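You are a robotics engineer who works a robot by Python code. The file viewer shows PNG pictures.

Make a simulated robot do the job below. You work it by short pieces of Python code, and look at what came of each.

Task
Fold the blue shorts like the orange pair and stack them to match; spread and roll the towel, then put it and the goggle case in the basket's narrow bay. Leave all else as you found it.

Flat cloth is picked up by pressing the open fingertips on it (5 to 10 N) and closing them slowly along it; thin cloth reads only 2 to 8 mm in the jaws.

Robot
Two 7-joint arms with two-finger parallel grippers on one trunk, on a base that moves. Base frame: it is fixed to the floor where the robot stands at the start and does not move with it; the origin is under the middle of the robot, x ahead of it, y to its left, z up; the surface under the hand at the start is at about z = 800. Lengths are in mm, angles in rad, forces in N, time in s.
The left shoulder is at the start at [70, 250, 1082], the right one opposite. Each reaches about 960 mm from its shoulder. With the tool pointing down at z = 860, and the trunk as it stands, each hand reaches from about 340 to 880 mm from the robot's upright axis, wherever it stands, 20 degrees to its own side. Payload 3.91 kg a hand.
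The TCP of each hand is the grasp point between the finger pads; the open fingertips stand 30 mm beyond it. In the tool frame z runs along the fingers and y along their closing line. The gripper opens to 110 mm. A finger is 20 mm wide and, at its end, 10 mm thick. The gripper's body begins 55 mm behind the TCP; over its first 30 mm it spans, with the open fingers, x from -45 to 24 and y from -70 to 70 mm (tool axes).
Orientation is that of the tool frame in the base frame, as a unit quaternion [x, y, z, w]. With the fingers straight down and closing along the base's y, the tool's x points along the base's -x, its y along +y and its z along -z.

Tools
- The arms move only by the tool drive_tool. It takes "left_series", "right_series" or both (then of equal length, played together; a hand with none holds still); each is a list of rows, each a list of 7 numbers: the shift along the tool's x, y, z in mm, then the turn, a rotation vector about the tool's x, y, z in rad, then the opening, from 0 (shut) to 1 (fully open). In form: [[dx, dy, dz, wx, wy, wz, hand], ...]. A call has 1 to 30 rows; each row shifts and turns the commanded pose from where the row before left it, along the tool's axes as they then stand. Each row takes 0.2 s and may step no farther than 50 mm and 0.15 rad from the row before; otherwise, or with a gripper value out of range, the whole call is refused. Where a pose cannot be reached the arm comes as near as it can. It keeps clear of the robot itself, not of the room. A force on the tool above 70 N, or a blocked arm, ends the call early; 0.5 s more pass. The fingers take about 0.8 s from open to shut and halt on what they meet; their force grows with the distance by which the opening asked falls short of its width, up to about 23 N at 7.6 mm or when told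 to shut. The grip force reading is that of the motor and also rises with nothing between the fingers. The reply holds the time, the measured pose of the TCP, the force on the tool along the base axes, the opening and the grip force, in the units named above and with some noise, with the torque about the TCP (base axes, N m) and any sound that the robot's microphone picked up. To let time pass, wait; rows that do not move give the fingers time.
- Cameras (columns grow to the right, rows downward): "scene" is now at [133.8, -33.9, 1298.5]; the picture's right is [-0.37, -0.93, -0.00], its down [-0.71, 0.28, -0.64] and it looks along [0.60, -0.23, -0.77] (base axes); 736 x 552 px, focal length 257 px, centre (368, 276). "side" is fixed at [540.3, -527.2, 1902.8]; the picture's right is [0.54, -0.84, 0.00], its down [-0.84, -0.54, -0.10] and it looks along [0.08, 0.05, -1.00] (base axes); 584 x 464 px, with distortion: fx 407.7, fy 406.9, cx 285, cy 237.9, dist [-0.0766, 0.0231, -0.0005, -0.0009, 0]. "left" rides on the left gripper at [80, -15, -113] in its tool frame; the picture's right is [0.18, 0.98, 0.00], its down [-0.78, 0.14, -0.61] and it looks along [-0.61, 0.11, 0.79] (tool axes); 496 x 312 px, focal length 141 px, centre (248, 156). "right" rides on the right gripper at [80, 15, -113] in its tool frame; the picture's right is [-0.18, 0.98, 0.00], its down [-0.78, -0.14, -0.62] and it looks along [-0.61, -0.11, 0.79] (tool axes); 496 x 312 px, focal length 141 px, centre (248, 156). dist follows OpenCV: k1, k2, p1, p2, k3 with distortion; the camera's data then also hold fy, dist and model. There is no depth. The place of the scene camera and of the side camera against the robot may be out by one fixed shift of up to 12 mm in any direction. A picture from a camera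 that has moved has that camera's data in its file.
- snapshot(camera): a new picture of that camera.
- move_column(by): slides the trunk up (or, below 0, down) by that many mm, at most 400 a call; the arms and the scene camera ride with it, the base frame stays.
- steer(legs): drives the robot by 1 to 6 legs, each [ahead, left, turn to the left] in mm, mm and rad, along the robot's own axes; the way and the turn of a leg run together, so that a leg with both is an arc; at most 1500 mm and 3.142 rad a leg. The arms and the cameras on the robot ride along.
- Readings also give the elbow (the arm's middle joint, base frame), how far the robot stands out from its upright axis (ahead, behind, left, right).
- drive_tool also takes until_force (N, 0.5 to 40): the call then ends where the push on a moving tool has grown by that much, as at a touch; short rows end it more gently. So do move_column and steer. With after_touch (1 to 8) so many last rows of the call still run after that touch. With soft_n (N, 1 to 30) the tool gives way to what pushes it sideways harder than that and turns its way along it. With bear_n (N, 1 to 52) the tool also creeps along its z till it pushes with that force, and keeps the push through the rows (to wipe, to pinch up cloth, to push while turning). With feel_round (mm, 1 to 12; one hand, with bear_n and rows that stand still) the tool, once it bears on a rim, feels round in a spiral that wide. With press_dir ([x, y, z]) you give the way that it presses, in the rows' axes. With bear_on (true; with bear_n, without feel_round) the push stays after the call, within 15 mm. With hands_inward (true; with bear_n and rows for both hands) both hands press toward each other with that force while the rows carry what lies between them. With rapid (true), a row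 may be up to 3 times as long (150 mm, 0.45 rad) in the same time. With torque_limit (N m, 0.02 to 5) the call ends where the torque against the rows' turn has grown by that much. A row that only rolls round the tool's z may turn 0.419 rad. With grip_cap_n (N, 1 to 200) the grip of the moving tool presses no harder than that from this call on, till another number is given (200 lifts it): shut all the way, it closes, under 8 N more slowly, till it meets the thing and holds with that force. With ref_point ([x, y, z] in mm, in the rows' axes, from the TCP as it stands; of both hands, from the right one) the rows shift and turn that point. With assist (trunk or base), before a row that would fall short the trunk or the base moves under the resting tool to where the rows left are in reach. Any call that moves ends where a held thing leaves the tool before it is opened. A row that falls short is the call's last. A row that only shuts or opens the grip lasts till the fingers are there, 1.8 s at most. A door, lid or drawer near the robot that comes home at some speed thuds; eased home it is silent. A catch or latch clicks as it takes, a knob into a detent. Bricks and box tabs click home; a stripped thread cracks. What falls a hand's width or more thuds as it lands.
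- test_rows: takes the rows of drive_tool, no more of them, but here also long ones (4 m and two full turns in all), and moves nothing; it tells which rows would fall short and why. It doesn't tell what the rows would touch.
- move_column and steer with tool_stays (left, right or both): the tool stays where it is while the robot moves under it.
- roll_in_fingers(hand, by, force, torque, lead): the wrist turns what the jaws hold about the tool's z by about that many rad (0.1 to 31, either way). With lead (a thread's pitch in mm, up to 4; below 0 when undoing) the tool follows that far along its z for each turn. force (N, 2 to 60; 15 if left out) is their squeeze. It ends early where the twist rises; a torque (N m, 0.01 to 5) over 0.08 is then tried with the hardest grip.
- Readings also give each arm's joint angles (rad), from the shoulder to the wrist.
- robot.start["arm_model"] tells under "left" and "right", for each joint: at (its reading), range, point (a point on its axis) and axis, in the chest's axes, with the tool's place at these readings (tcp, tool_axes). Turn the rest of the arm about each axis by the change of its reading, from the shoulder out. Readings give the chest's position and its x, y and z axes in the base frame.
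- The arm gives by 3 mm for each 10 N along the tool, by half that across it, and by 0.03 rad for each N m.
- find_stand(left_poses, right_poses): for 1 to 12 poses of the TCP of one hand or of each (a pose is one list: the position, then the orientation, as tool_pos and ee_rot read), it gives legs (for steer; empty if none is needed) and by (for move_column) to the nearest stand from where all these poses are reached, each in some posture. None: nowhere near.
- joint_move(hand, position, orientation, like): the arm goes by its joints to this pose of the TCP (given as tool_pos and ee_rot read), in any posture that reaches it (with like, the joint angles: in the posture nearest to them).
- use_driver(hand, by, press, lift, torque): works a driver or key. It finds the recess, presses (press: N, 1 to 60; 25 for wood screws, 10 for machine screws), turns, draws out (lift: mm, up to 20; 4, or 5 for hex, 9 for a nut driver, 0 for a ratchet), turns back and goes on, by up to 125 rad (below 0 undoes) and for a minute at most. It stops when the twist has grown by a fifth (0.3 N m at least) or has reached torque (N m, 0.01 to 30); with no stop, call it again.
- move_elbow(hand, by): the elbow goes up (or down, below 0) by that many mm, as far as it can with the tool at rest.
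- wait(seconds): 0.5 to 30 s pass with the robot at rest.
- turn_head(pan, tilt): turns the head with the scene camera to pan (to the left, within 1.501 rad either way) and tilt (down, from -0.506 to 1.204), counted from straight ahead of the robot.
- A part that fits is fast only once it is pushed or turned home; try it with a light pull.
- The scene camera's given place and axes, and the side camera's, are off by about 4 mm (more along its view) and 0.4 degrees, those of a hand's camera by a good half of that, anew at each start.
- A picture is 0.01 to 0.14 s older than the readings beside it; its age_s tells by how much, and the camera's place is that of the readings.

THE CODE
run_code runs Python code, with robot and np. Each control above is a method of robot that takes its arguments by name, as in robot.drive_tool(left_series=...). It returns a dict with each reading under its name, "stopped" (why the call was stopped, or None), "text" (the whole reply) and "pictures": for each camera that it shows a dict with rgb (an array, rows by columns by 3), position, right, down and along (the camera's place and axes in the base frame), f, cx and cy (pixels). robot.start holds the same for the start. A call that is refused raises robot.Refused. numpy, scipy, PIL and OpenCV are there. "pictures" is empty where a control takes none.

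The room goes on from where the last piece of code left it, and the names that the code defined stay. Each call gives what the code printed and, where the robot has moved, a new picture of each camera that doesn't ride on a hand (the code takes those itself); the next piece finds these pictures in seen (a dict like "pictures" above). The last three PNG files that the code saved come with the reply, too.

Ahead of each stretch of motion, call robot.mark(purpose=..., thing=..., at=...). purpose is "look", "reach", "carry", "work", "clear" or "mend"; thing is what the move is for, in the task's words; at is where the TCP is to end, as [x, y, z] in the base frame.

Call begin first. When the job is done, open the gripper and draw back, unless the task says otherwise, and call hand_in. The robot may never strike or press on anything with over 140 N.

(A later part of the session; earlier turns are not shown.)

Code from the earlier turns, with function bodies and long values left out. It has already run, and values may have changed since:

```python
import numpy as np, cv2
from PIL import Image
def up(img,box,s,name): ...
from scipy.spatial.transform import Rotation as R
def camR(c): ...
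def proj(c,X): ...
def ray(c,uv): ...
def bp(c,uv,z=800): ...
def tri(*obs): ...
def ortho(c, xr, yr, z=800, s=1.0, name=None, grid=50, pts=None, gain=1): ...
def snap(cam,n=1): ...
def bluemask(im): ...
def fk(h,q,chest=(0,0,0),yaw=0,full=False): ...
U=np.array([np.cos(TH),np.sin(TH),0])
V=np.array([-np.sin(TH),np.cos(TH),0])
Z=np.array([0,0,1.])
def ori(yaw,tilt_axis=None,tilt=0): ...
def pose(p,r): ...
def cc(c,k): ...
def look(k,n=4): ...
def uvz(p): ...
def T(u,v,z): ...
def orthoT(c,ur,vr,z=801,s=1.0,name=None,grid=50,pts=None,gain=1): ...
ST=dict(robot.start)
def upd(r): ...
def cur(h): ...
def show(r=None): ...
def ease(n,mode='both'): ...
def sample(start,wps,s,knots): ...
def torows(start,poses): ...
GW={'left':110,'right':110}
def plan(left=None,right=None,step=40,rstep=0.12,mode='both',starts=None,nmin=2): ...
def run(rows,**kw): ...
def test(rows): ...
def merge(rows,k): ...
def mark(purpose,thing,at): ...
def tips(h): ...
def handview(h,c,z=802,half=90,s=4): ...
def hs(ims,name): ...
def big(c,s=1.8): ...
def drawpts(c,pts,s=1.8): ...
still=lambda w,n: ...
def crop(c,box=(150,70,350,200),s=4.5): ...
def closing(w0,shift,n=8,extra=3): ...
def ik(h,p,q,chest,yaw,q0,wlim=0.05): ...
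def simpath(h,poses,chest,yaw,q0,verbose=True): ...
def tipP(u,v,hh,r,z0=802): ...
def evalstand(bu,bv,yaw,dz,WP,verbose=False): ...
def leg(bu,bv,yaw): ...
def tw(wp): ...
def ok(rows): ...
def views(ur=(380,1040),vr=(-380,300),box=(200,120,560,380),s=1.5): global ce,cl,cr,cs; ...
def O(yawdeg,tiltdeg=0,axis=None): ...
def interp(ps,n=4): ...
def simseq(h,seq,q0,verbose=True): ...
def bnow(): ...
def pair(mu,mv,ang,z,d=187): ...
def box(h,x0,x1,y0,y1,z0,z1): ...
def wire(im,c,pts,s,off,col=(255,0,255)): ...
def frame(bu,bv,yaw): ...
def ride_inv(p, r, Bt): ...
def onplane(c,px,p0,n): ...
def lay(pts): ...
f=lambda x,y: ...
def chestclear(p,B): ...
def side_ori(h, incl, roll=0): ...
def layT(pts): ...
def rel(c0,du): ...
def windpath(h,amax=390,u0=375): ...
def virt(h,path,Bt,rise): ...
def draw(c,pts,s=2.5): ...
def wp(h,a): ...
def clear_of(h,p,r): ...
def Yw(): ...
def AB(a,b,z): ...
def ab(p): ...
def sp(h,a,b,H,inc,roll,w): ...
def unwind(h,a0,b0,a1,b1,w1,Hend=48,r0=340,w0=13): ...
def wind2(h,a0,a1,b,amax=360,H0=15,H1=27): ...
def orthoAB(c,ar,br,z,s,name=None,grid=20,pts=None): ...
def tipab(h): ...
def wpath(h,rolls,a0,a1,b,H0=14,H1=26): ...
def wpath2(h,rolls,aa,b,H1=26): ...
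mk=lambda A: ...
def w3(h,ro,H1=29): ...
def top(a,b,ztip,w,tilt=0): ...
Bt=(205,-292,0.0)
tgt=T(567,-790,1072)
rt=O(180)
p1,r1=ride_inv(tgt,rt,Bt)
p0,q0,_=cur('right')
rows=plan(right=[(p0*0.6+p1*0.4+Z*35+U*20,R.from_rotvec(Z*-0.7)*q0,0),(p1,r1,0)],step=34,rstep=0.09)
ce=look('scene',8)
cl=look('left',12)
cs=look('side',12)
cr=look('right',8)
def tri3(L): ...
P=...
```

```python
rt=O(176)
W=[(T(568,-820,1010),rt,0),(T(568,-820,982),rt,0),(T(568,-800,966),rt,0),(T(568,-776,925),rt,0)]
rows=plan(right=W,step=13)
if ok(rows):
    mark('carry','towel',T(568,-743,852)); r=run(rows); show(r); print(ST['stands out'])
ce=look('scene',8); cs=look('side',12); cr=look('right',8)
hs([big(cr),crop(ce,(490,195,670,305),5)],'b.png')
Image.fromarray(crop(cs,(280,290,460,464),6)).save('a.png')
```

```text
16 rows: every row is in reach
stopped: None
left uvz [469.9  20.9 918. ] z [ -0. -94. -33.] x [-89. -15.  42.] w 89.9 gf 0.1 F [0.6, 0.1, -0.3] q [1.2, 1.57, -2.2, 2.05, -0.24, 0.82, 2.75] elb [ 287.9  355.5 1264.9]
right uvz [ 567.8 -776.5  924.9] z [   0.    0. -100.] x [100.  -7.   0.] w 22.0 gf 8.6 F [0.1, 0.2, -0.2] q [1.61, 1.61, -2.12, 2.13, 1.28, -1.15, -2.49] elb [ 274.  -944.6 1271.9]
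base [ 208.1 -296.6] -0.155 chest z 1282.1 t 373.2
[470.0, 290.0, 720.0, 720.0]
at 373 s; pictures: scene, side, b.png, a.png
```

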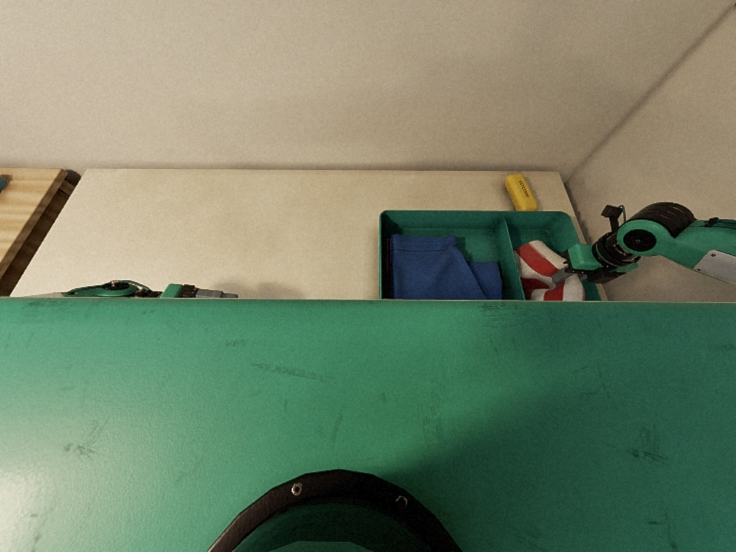

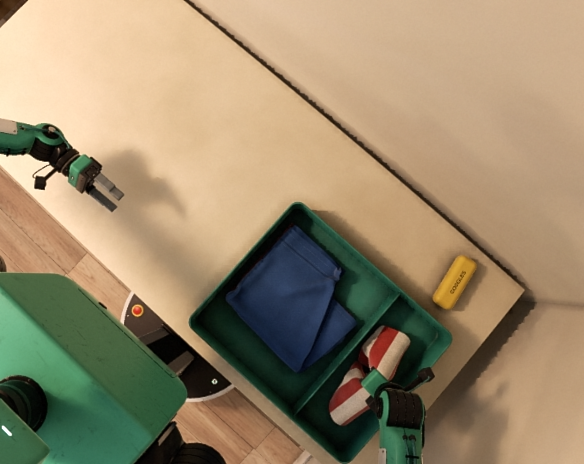

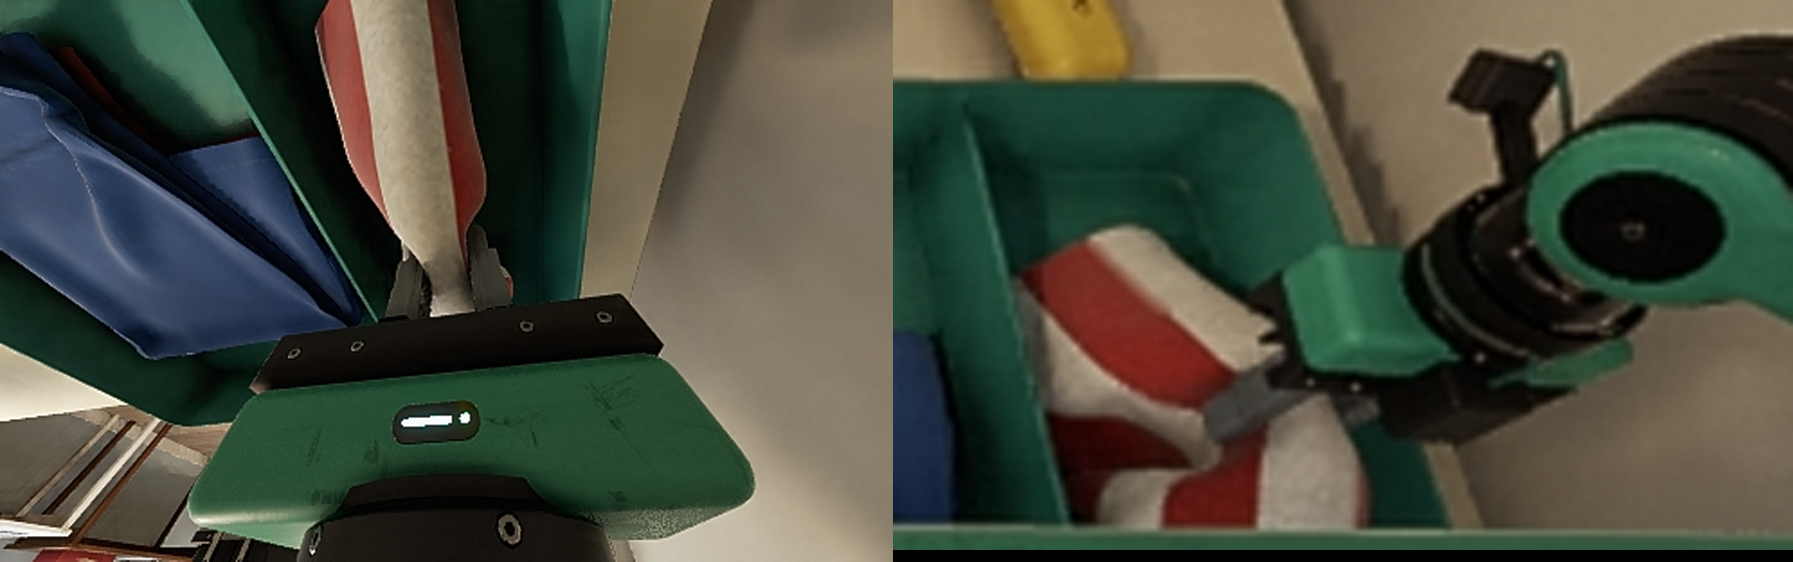

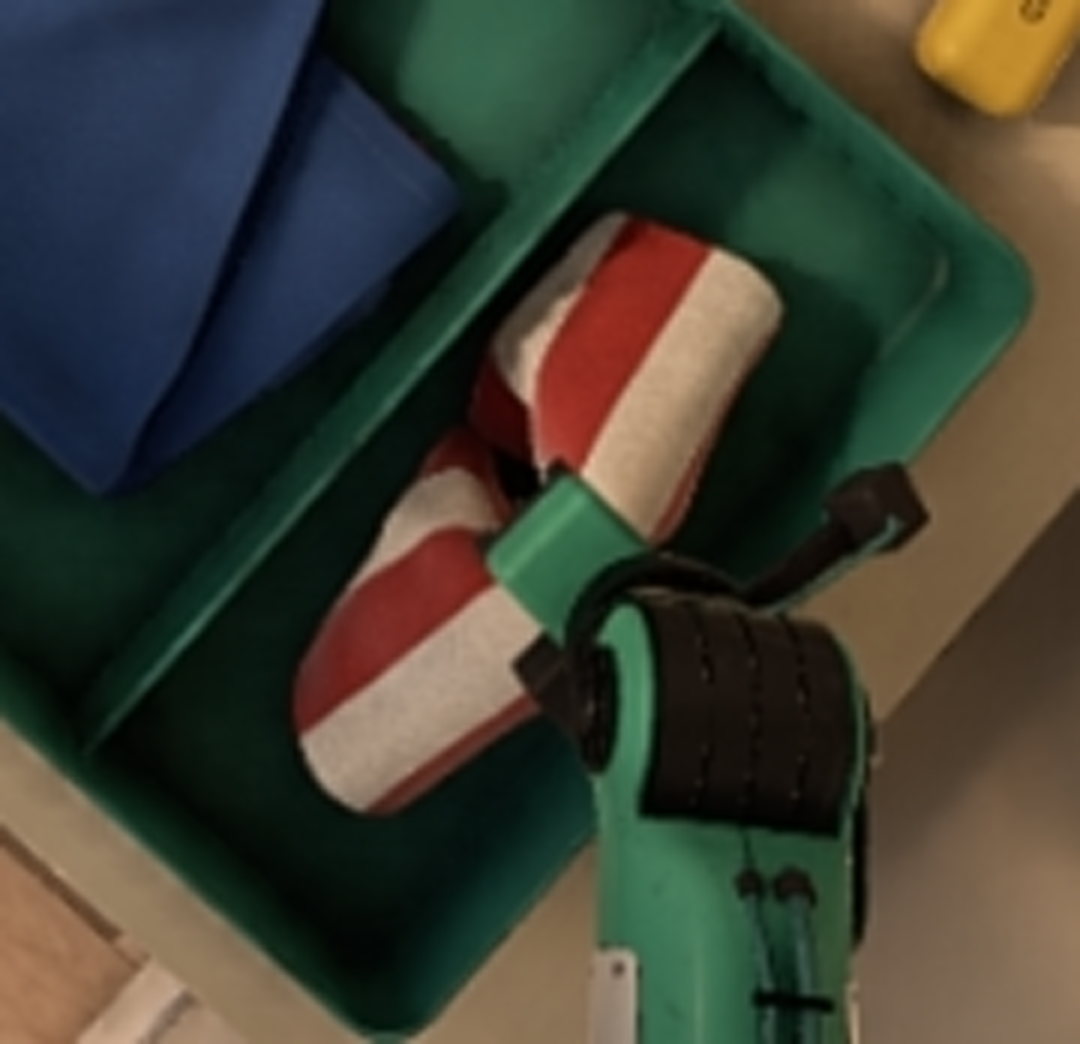

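```python
rt=O(177)
W=[(T(568,-760,895),rt,0),(T(568,-748,866),rt,0),(T(568,-746,853),rt,0)]
rows=plan(right=W,step=9)
if ok(rows):
    r=run(rows); show(r)
ce=look('scene',8); cs=look('side',12); cr=look('right',8)
hs([big(cr),crop(ce,(490,195,670,305),5)],'b.png')
Image.fromarray(crop(cs,(280,290,460,464),6)).save('a.png')
```

```text
11 rows: every row is in reach
stopped: None
left uvz [469.8  21.7 917.7] z [ -0. -94. -33.] x [-89. -15.  42.] w 89.9 gf 0.0 F [0.6, 0.0, -0.2] q [1.2, 1.57, -2.2, 2.05, -0.24, 0.82, 2.74] elb [ 287.9  355.5 1264.9]
right uvz [ 568.1 -745.   856. ] z [  -0.   -0. -100.] x [100.  -6.  -0.] w 22.2 gf 9.1 F [0.4, -0.1, 9.9] q [1.46, 1.44, -2.18, 2.08, 1.16, -0.96, -2.32] elb [ 338.2 -939.8 1263.9]
base [ 208.1 -296.6] -0.155 chest z 1282.3 t 375.7
at 376 s; pictures: scene, side, b.png, a.png
```

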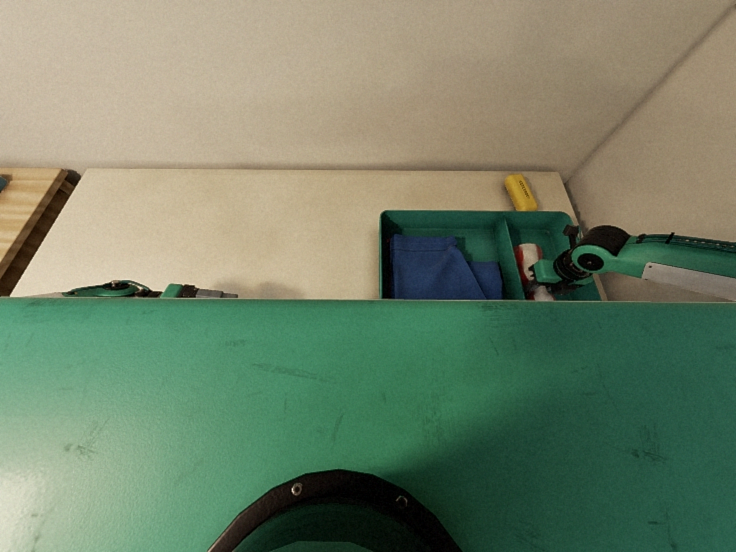

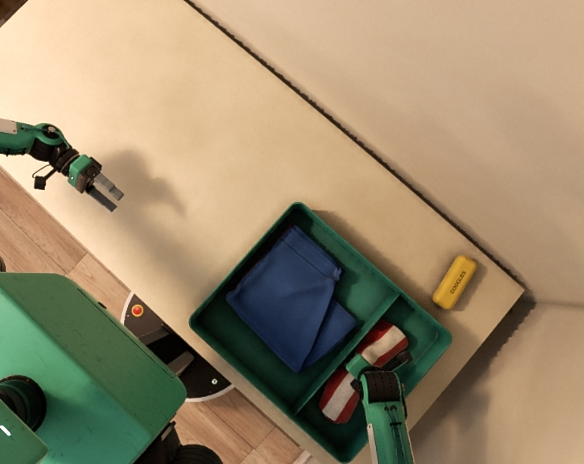

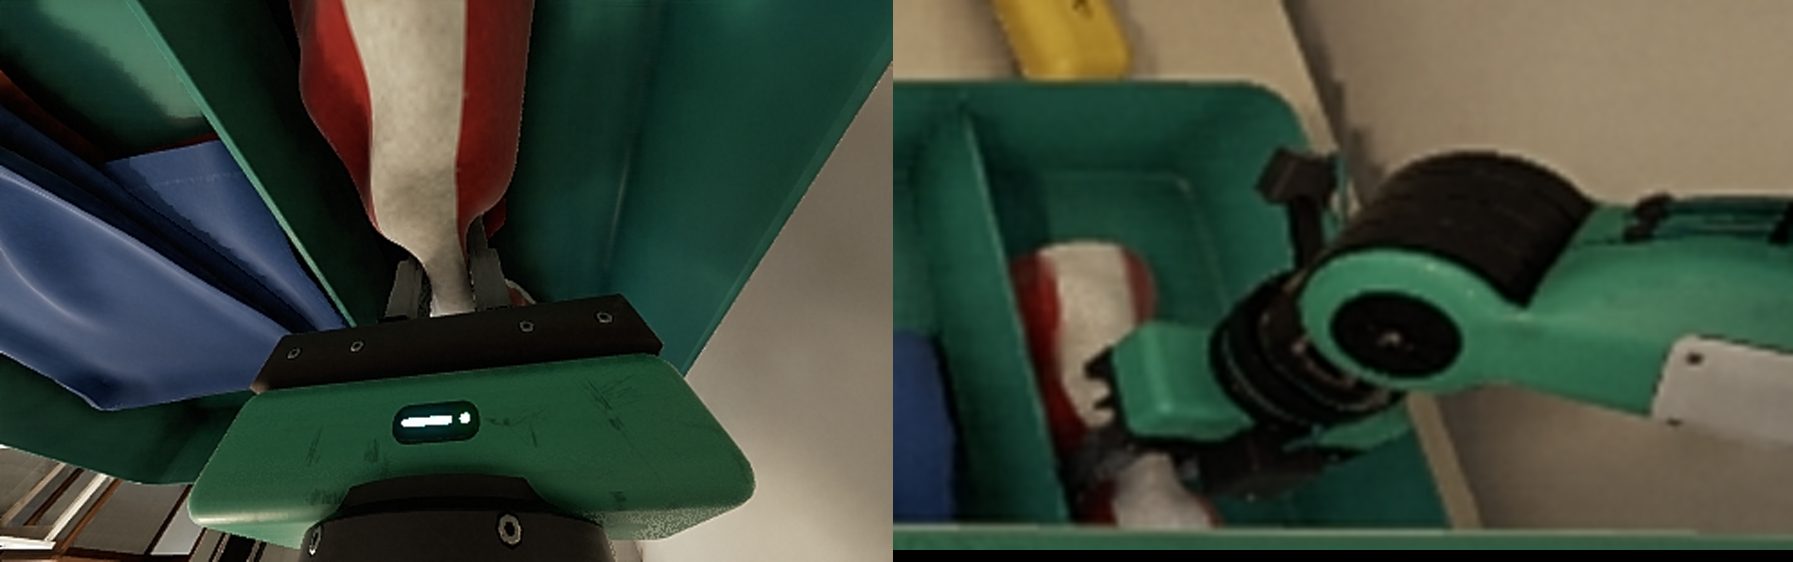

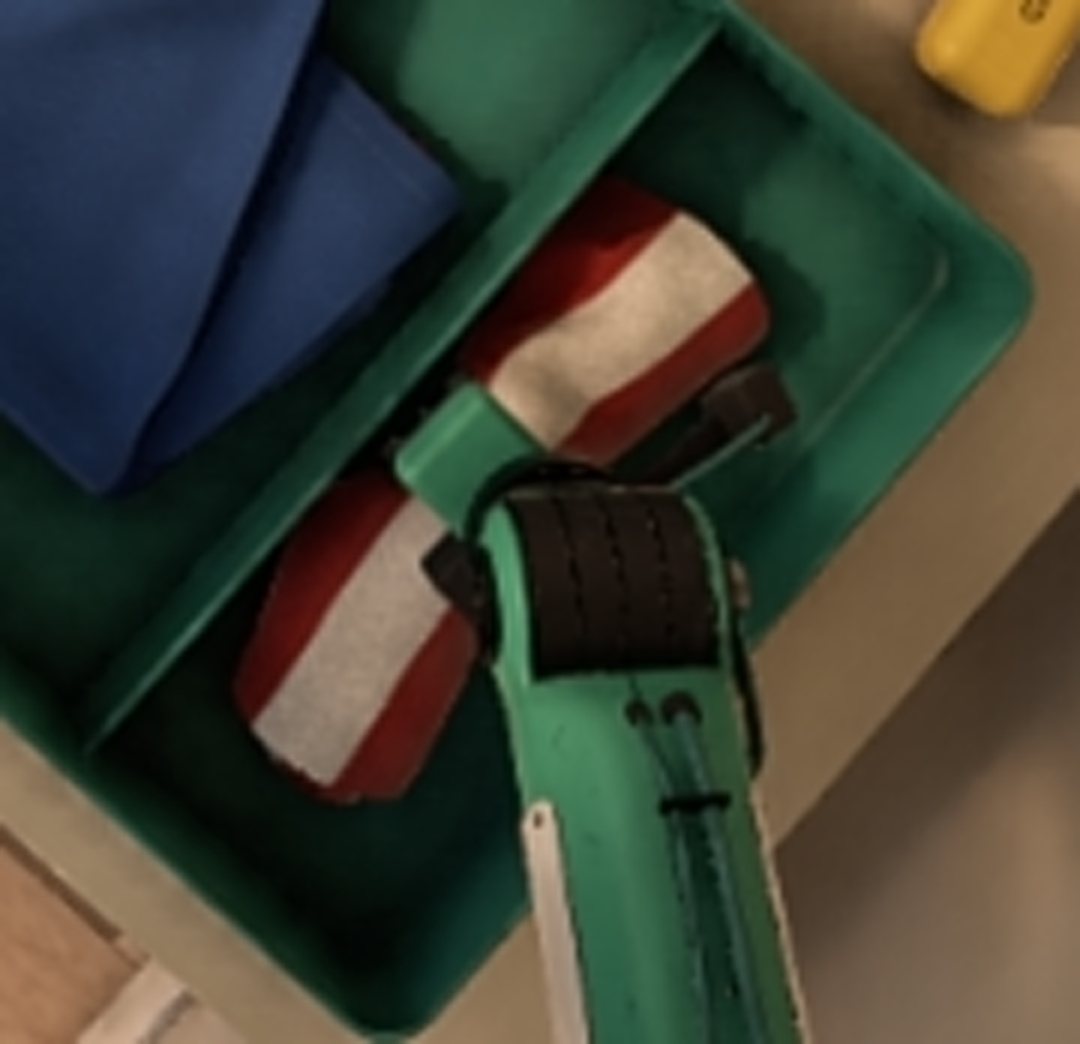

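```python
p,q,_=cur('right')
mark('clear','towel',p+Z*100)
GW['right']=22
rows=plan(right=[(p+Z*4-V*1,q,64)],nmin=5); rows['right_series']+=still(64,1)
r=run(rows,grip_cap_n=200); print(ST['right_force'],ST['right_gripper_width'],ST['right_gripper_force'])
st={'right':(cur('right')[0],cur('right')[1],64)}
W=[(T(568,-746,935),q,66),(T(700,-765,965),O(181),80),(T(880,-786,925),O(186),88)]
rows=plan(right=W,step=32)
g=ok(rows); print(robot.test_rows(right_series=torows(cur('right'),W+[(T(893,-787,845),O(187),88)]))['text'])
if not g:
    W[-1]=(T(880,-786,925),O(180),88); rows=plan(right=W,step=32); g=ok(rows)
if g:
    mark('reach','goggle case',W[-1][0]); r=run(rows); show(r)
ce=look('scene',8); cs=look('side',12); cr=look('right',8)
hs([big(cr),crop(ce,(490,165,670,305),4)],'b.png')
Image.fromarray(crop(cs,(280,240,500,464),5)).save('a.png')
```

```text
[0.1, 0.3, 0.2] 64.4 0.1
17 rows: every row is in reach
right hand would fall short: row 4 (row 4: joint 7 at its end (1 is at the shoulder); short by 80.0 mm and 0.017 rad; another posture of the arm reaches the last pose; with assist the robot looks for a place from which the rows are in reach)
stopped: None
left uvz [469.7  20.6 918.4] z [ -0. -94. -33.] x [-89. -15.  42.] w 89.9 gf 0.0 F [0.5, -0.1, -0.6] q [1.2, 1.57, -2.2, 2.06, -0.25, 0.82, 2.75] elb [ 286.   355.1 1266.1]
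right uvz [ 880.  -786.6  926.3] z [   1.    0. -100.] x [99. 11.  1.] w 88.6 gf 0.1 F [0.1, 0.2, 0.3] q [1.38, 0.92, -1.7, 1.15, 1.58, -1.26, -3.01] elb [ 528.5 -849.9 1230. ]
base [ 208.1 -296.6] -0.155 chest z 1281.7 t 382.2
at 382 s; pictures: scene, side, b.png, a.png
```

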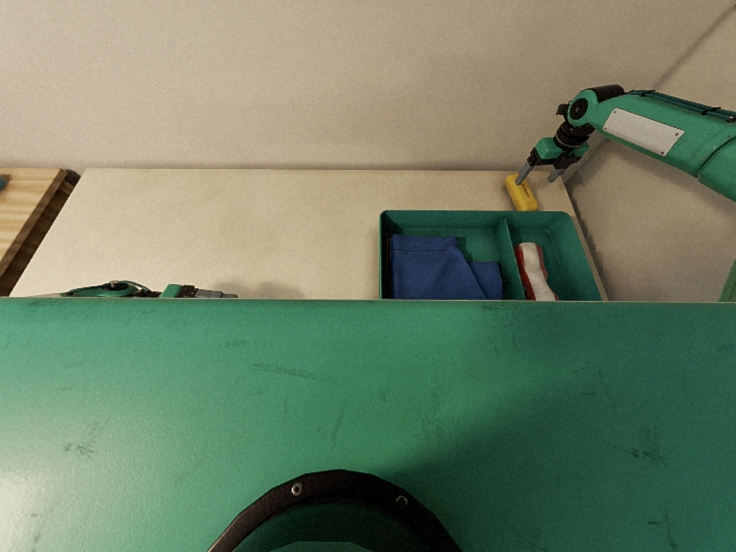

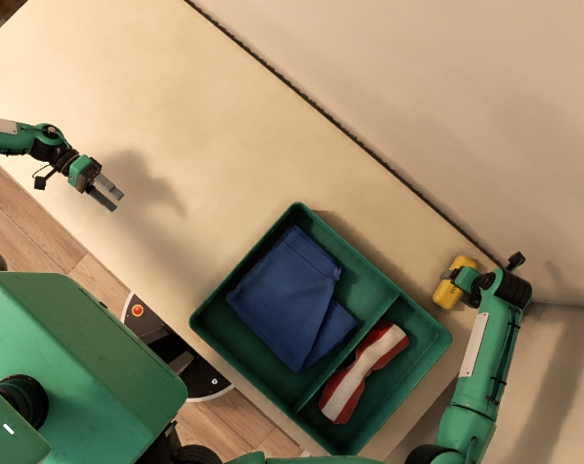

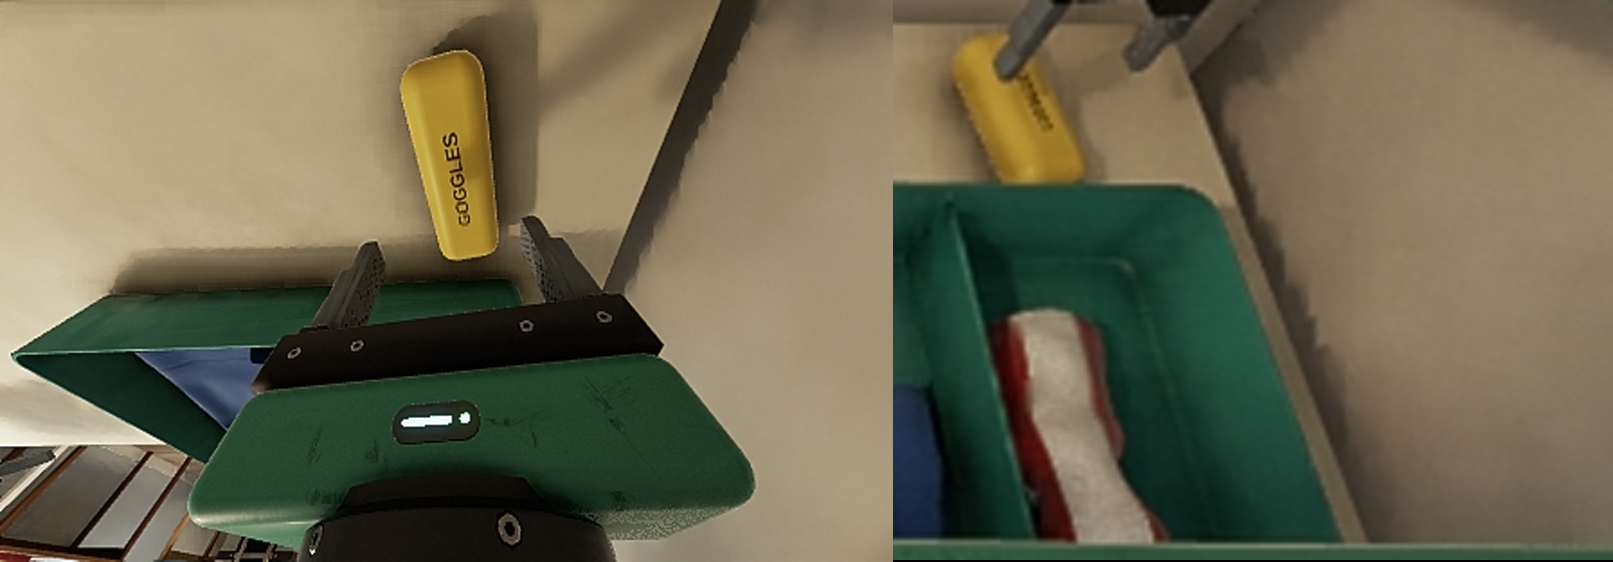

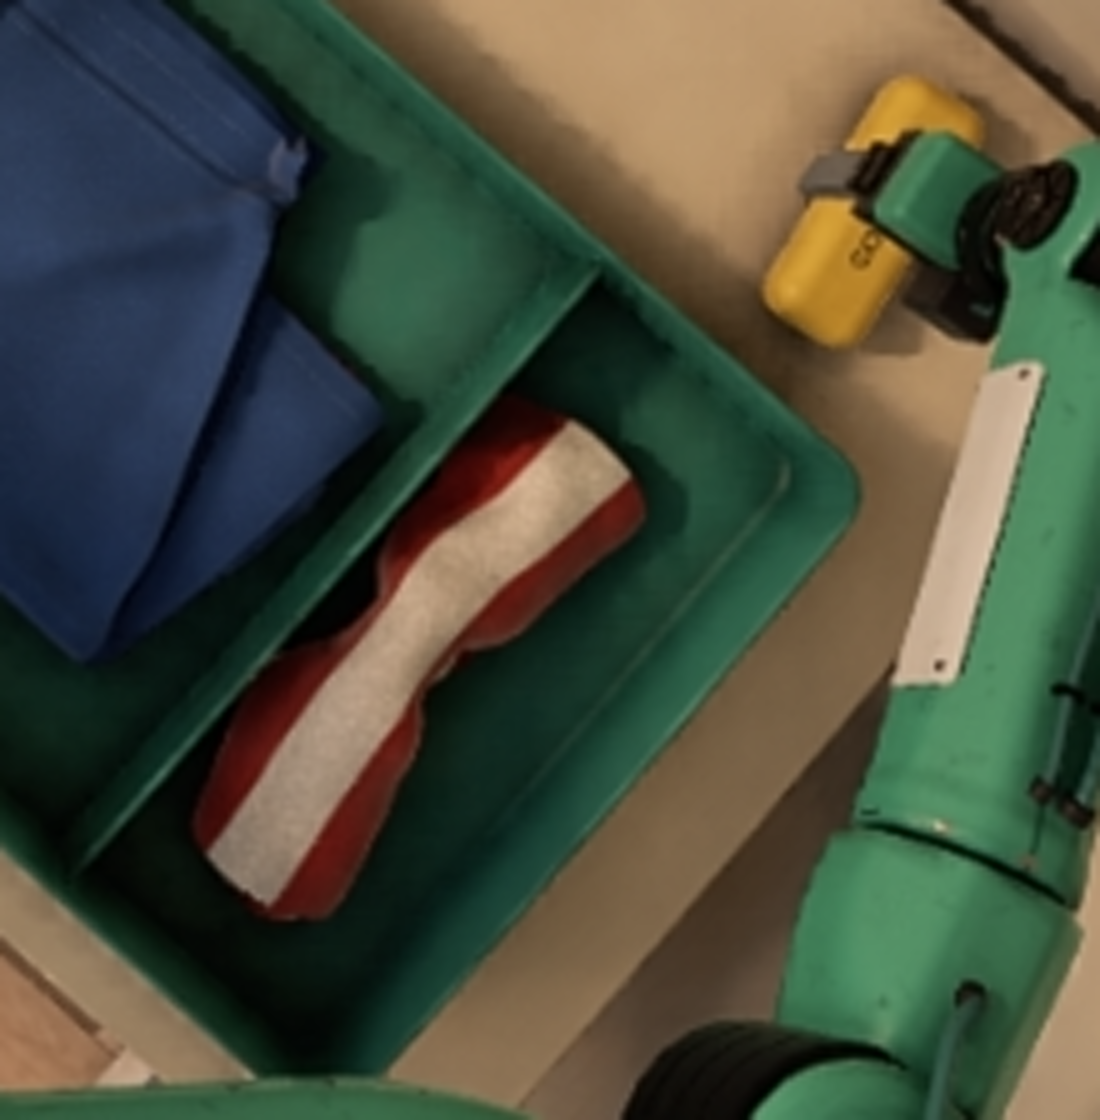

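```python
cs=look('side',16); ce=look('scene',16)
hs([orthoT(cs,(350,790),(-880,-660),830,2.6,grid=20,gain=2),orthoT(ce,(350,790),(-880,-660),830,2.6,grid=20,gain=2)],'a.png')
hs([orthoT(cr,(780,1000),(-880,-700),z,3,grid=20,gain=1.2,pts=[uvz(t) for t in tips('right')]) for z in (822,845)],'c.png')
Image.fromarray(np.clip(crop(ce,(500,225,580,305),12).astype(float)*1.8,0,255).astype(np.uint8)).save('b.png')
print(uvz(ce['position']),uvz(cr['position']))
```

```text
[ 313.1 -301.9 1472.2] [ 959.5 -793.1 1039. ]
at 382 s; pictures: a.png, c.png, b.png
```

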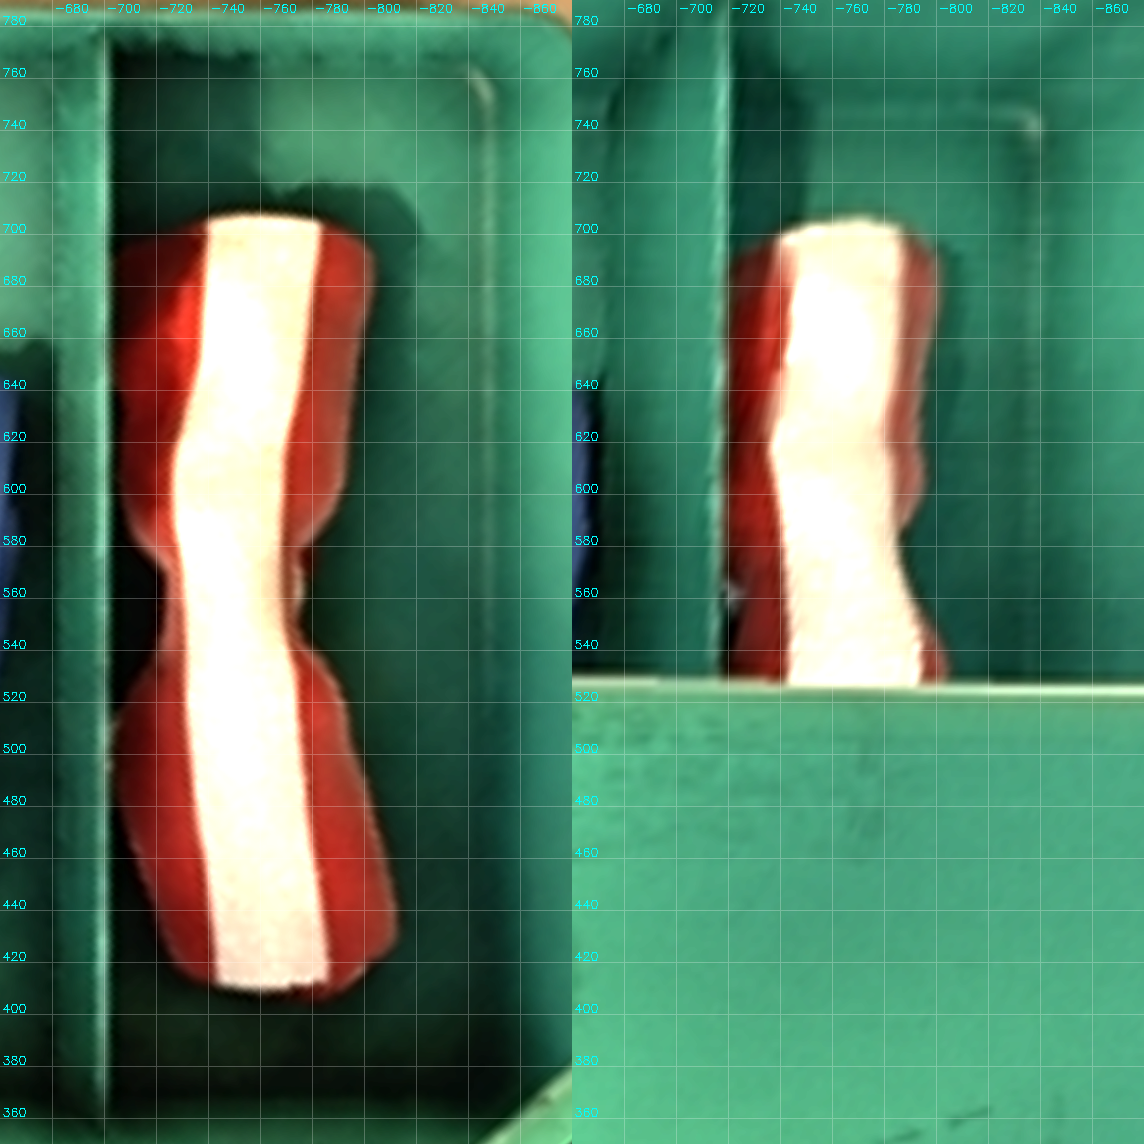

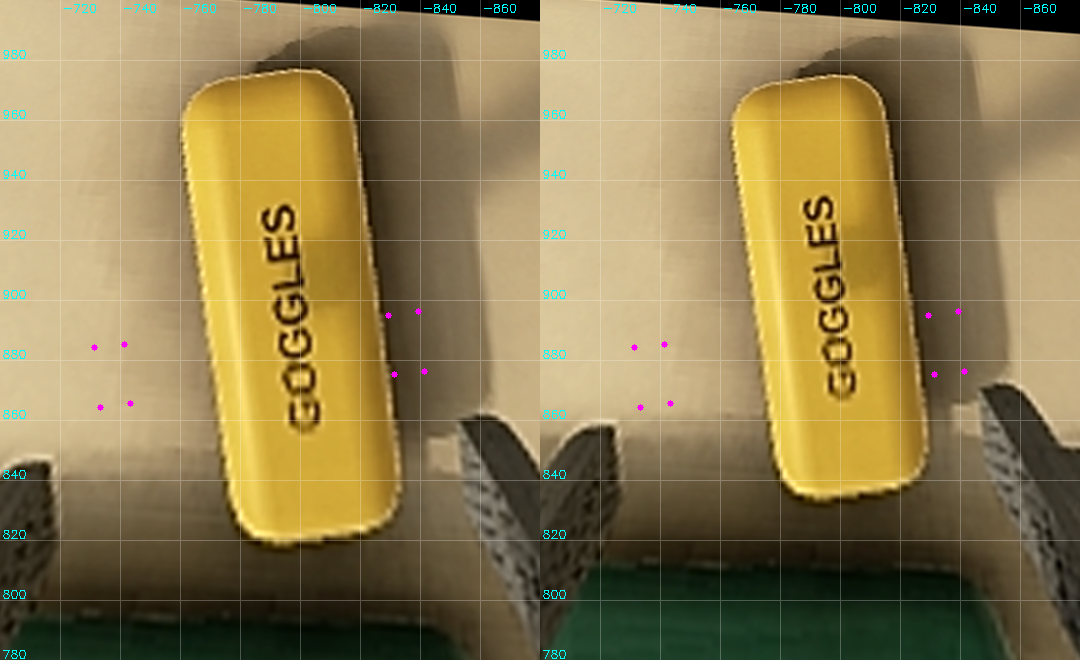

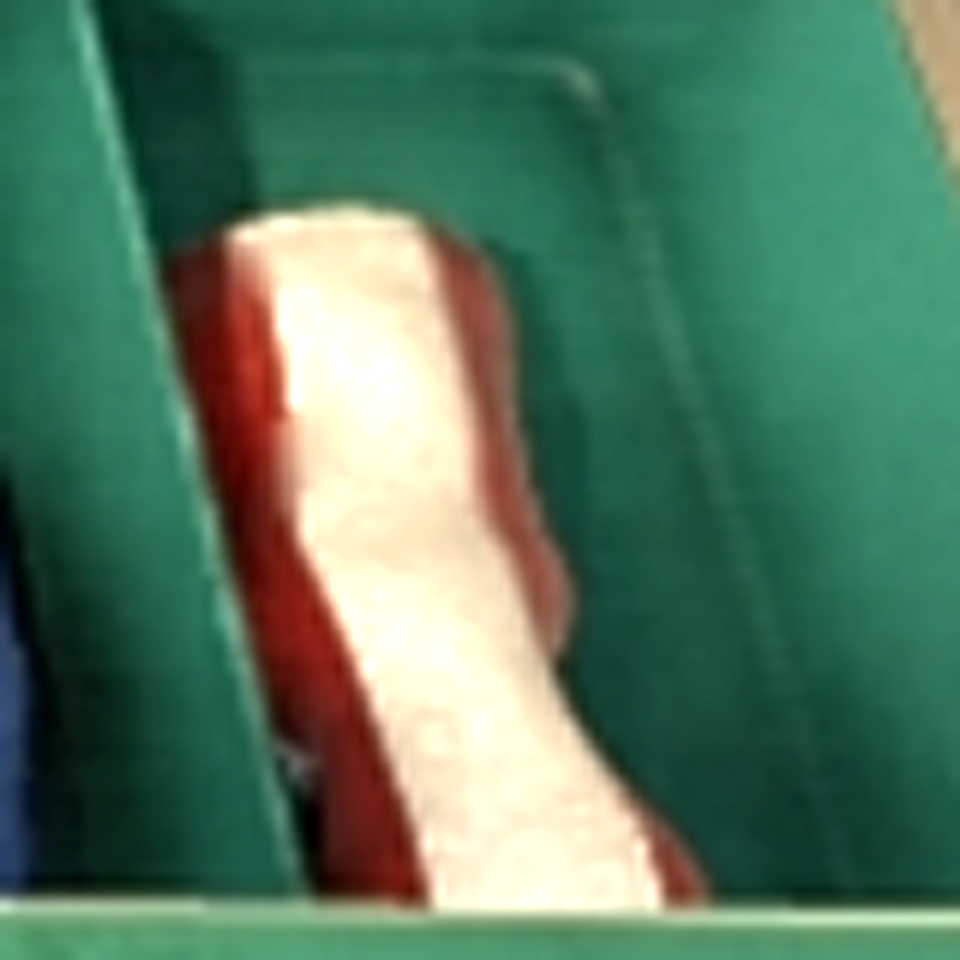

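```python
W=[(T(812,-768,955),O(184),94)]
rows=plan(right=W,step=30); mark('mend','towel',T(457,-763,846))
if ok(rows):
    r=run(rows); cr=look('right',8); im1=np.clip(crop(cr,(190,100,320,200),7).astype(float)*1.6,0,255).astype(np.uint8)
    W=[(T(640,-762,945),O(185),98),(T(457,-763,915),O(186),98)]
    rows=plan(right=W,step=34)
    if ok(rows):
        r=run(rows); show(r)
cr=look('right',8); Image.fromarray(im1).save('c.png'); hs([big(cr)],'b.png')
hs([orthoT(cr,(360,640),(-880,-660),z,3,grid=20,gain=2,pts=[uvz(t) for t in tips('right')]) for z in (828,869)],'a.png')
```

```text
4 rows: every row is in reach
12 rows: every row is in reach
stopped: None
left uvz [470.1  20.9 917.9] z [ -0. -94. -33.] x [-89. -15.  42.] w 89.9 gf 0.0 F [0.4, -0.2, -0.3] q [1.2, 1.57, -2.2, 2.05, -0.24, 0.82, 2.75] elb [ 287.9  355.4 1265.2]
right uvz [ 457.2 -763.9  913.5] z [   1.   -0. -100.] x [99. 10.  1.] w 97.6 gf 0.0 F [0.2, 0.0, 0.4] q [1.2, 1.82, -1.91, 2.35, 1.09, -1.02, -2.59] elb [ 196.  -936.8 1305. ]
base [ 208.1 -296.6] -0.155 chest z 1281.7 t 386.2
at 386 s; pictures: scene, side, c.png, b.png, a.png
```

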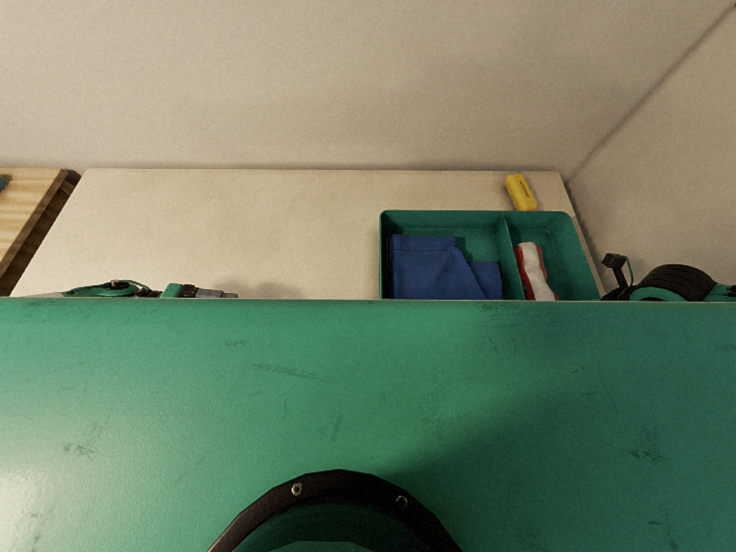

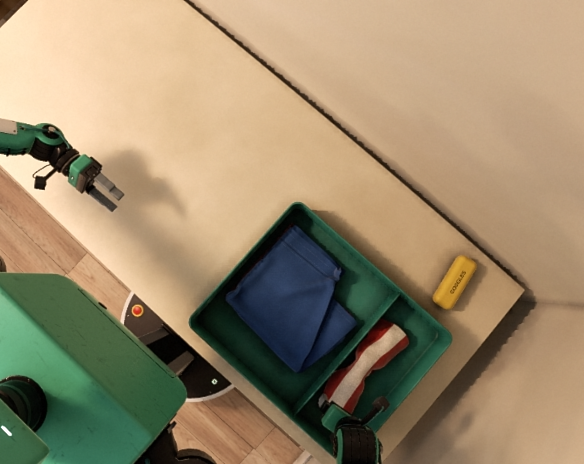

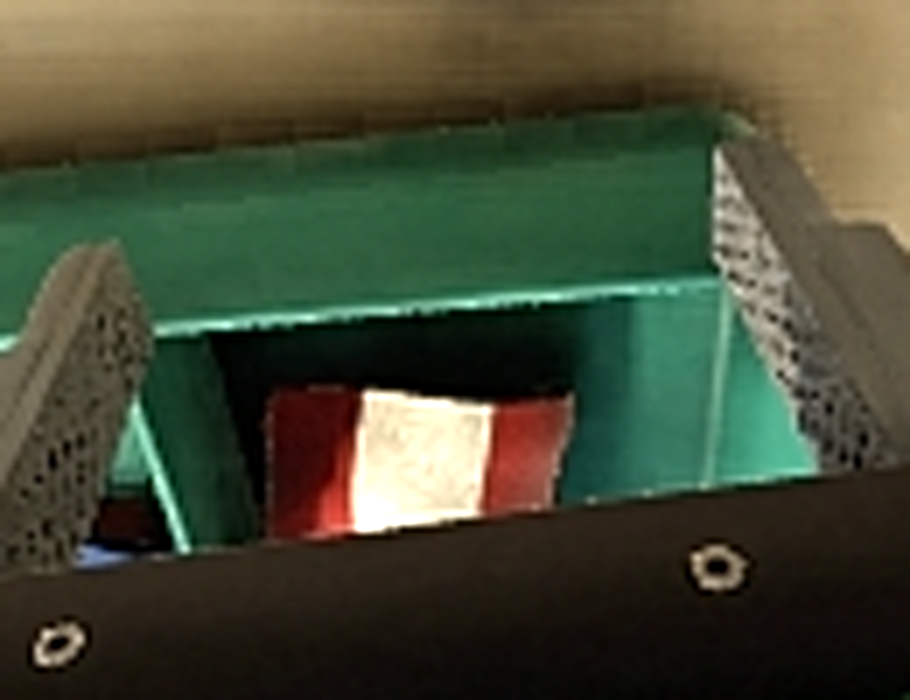

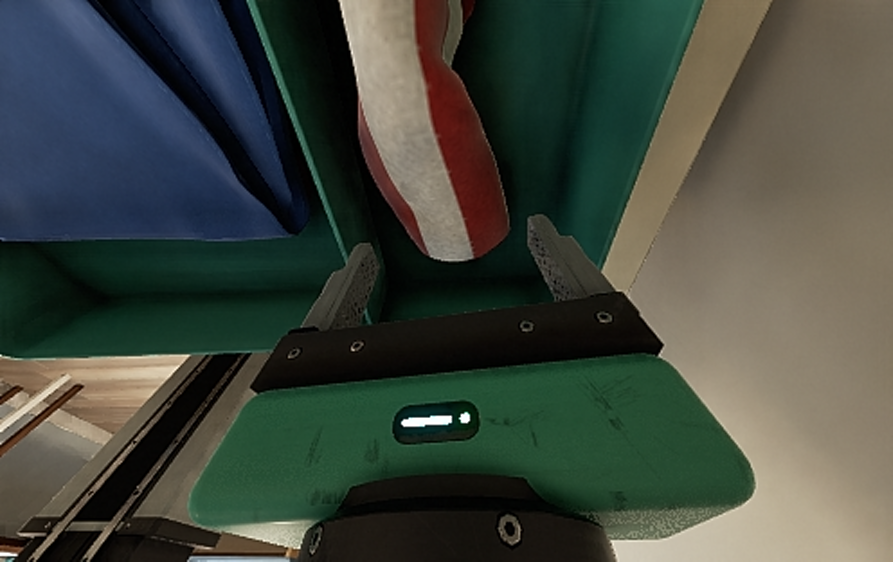

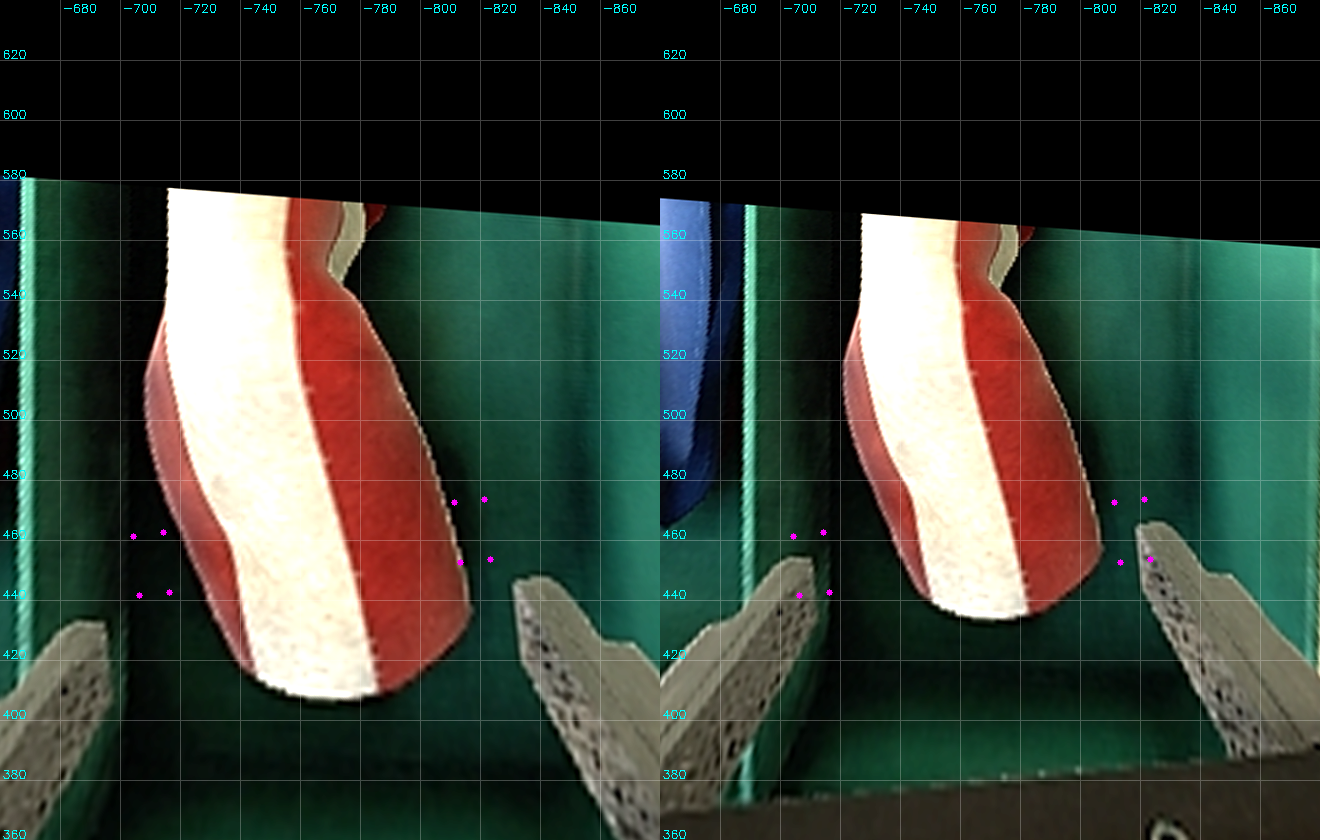

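```python
import inspect
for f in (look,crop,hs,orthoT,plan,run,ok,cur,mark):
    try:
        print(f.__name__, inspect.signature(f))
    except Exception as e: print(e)
cs=look('side',3); cr=look('right',3); cc=look('scene',3)
from PIL import Image
a=crop(cs,(280,240,500,464),5)
print(type(a))
hs([a],'a.png')
hs([big(cr,3)] if 'big' in globals() else [], 'b.png')
print(uvz(cur('right')[0]), cur('right')[2])
```

```text
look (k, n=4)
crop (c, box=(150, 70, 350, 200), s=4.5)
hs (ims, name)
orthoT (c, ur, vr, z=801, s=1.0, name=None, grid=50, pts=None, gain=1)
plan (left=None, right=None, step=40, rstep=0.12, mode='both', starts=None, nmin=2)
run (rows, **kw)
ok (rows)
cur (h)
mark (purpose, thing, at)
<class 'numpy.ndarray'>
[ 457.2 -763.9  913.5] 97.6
at 386 s; pictures: a.png, b.png
```

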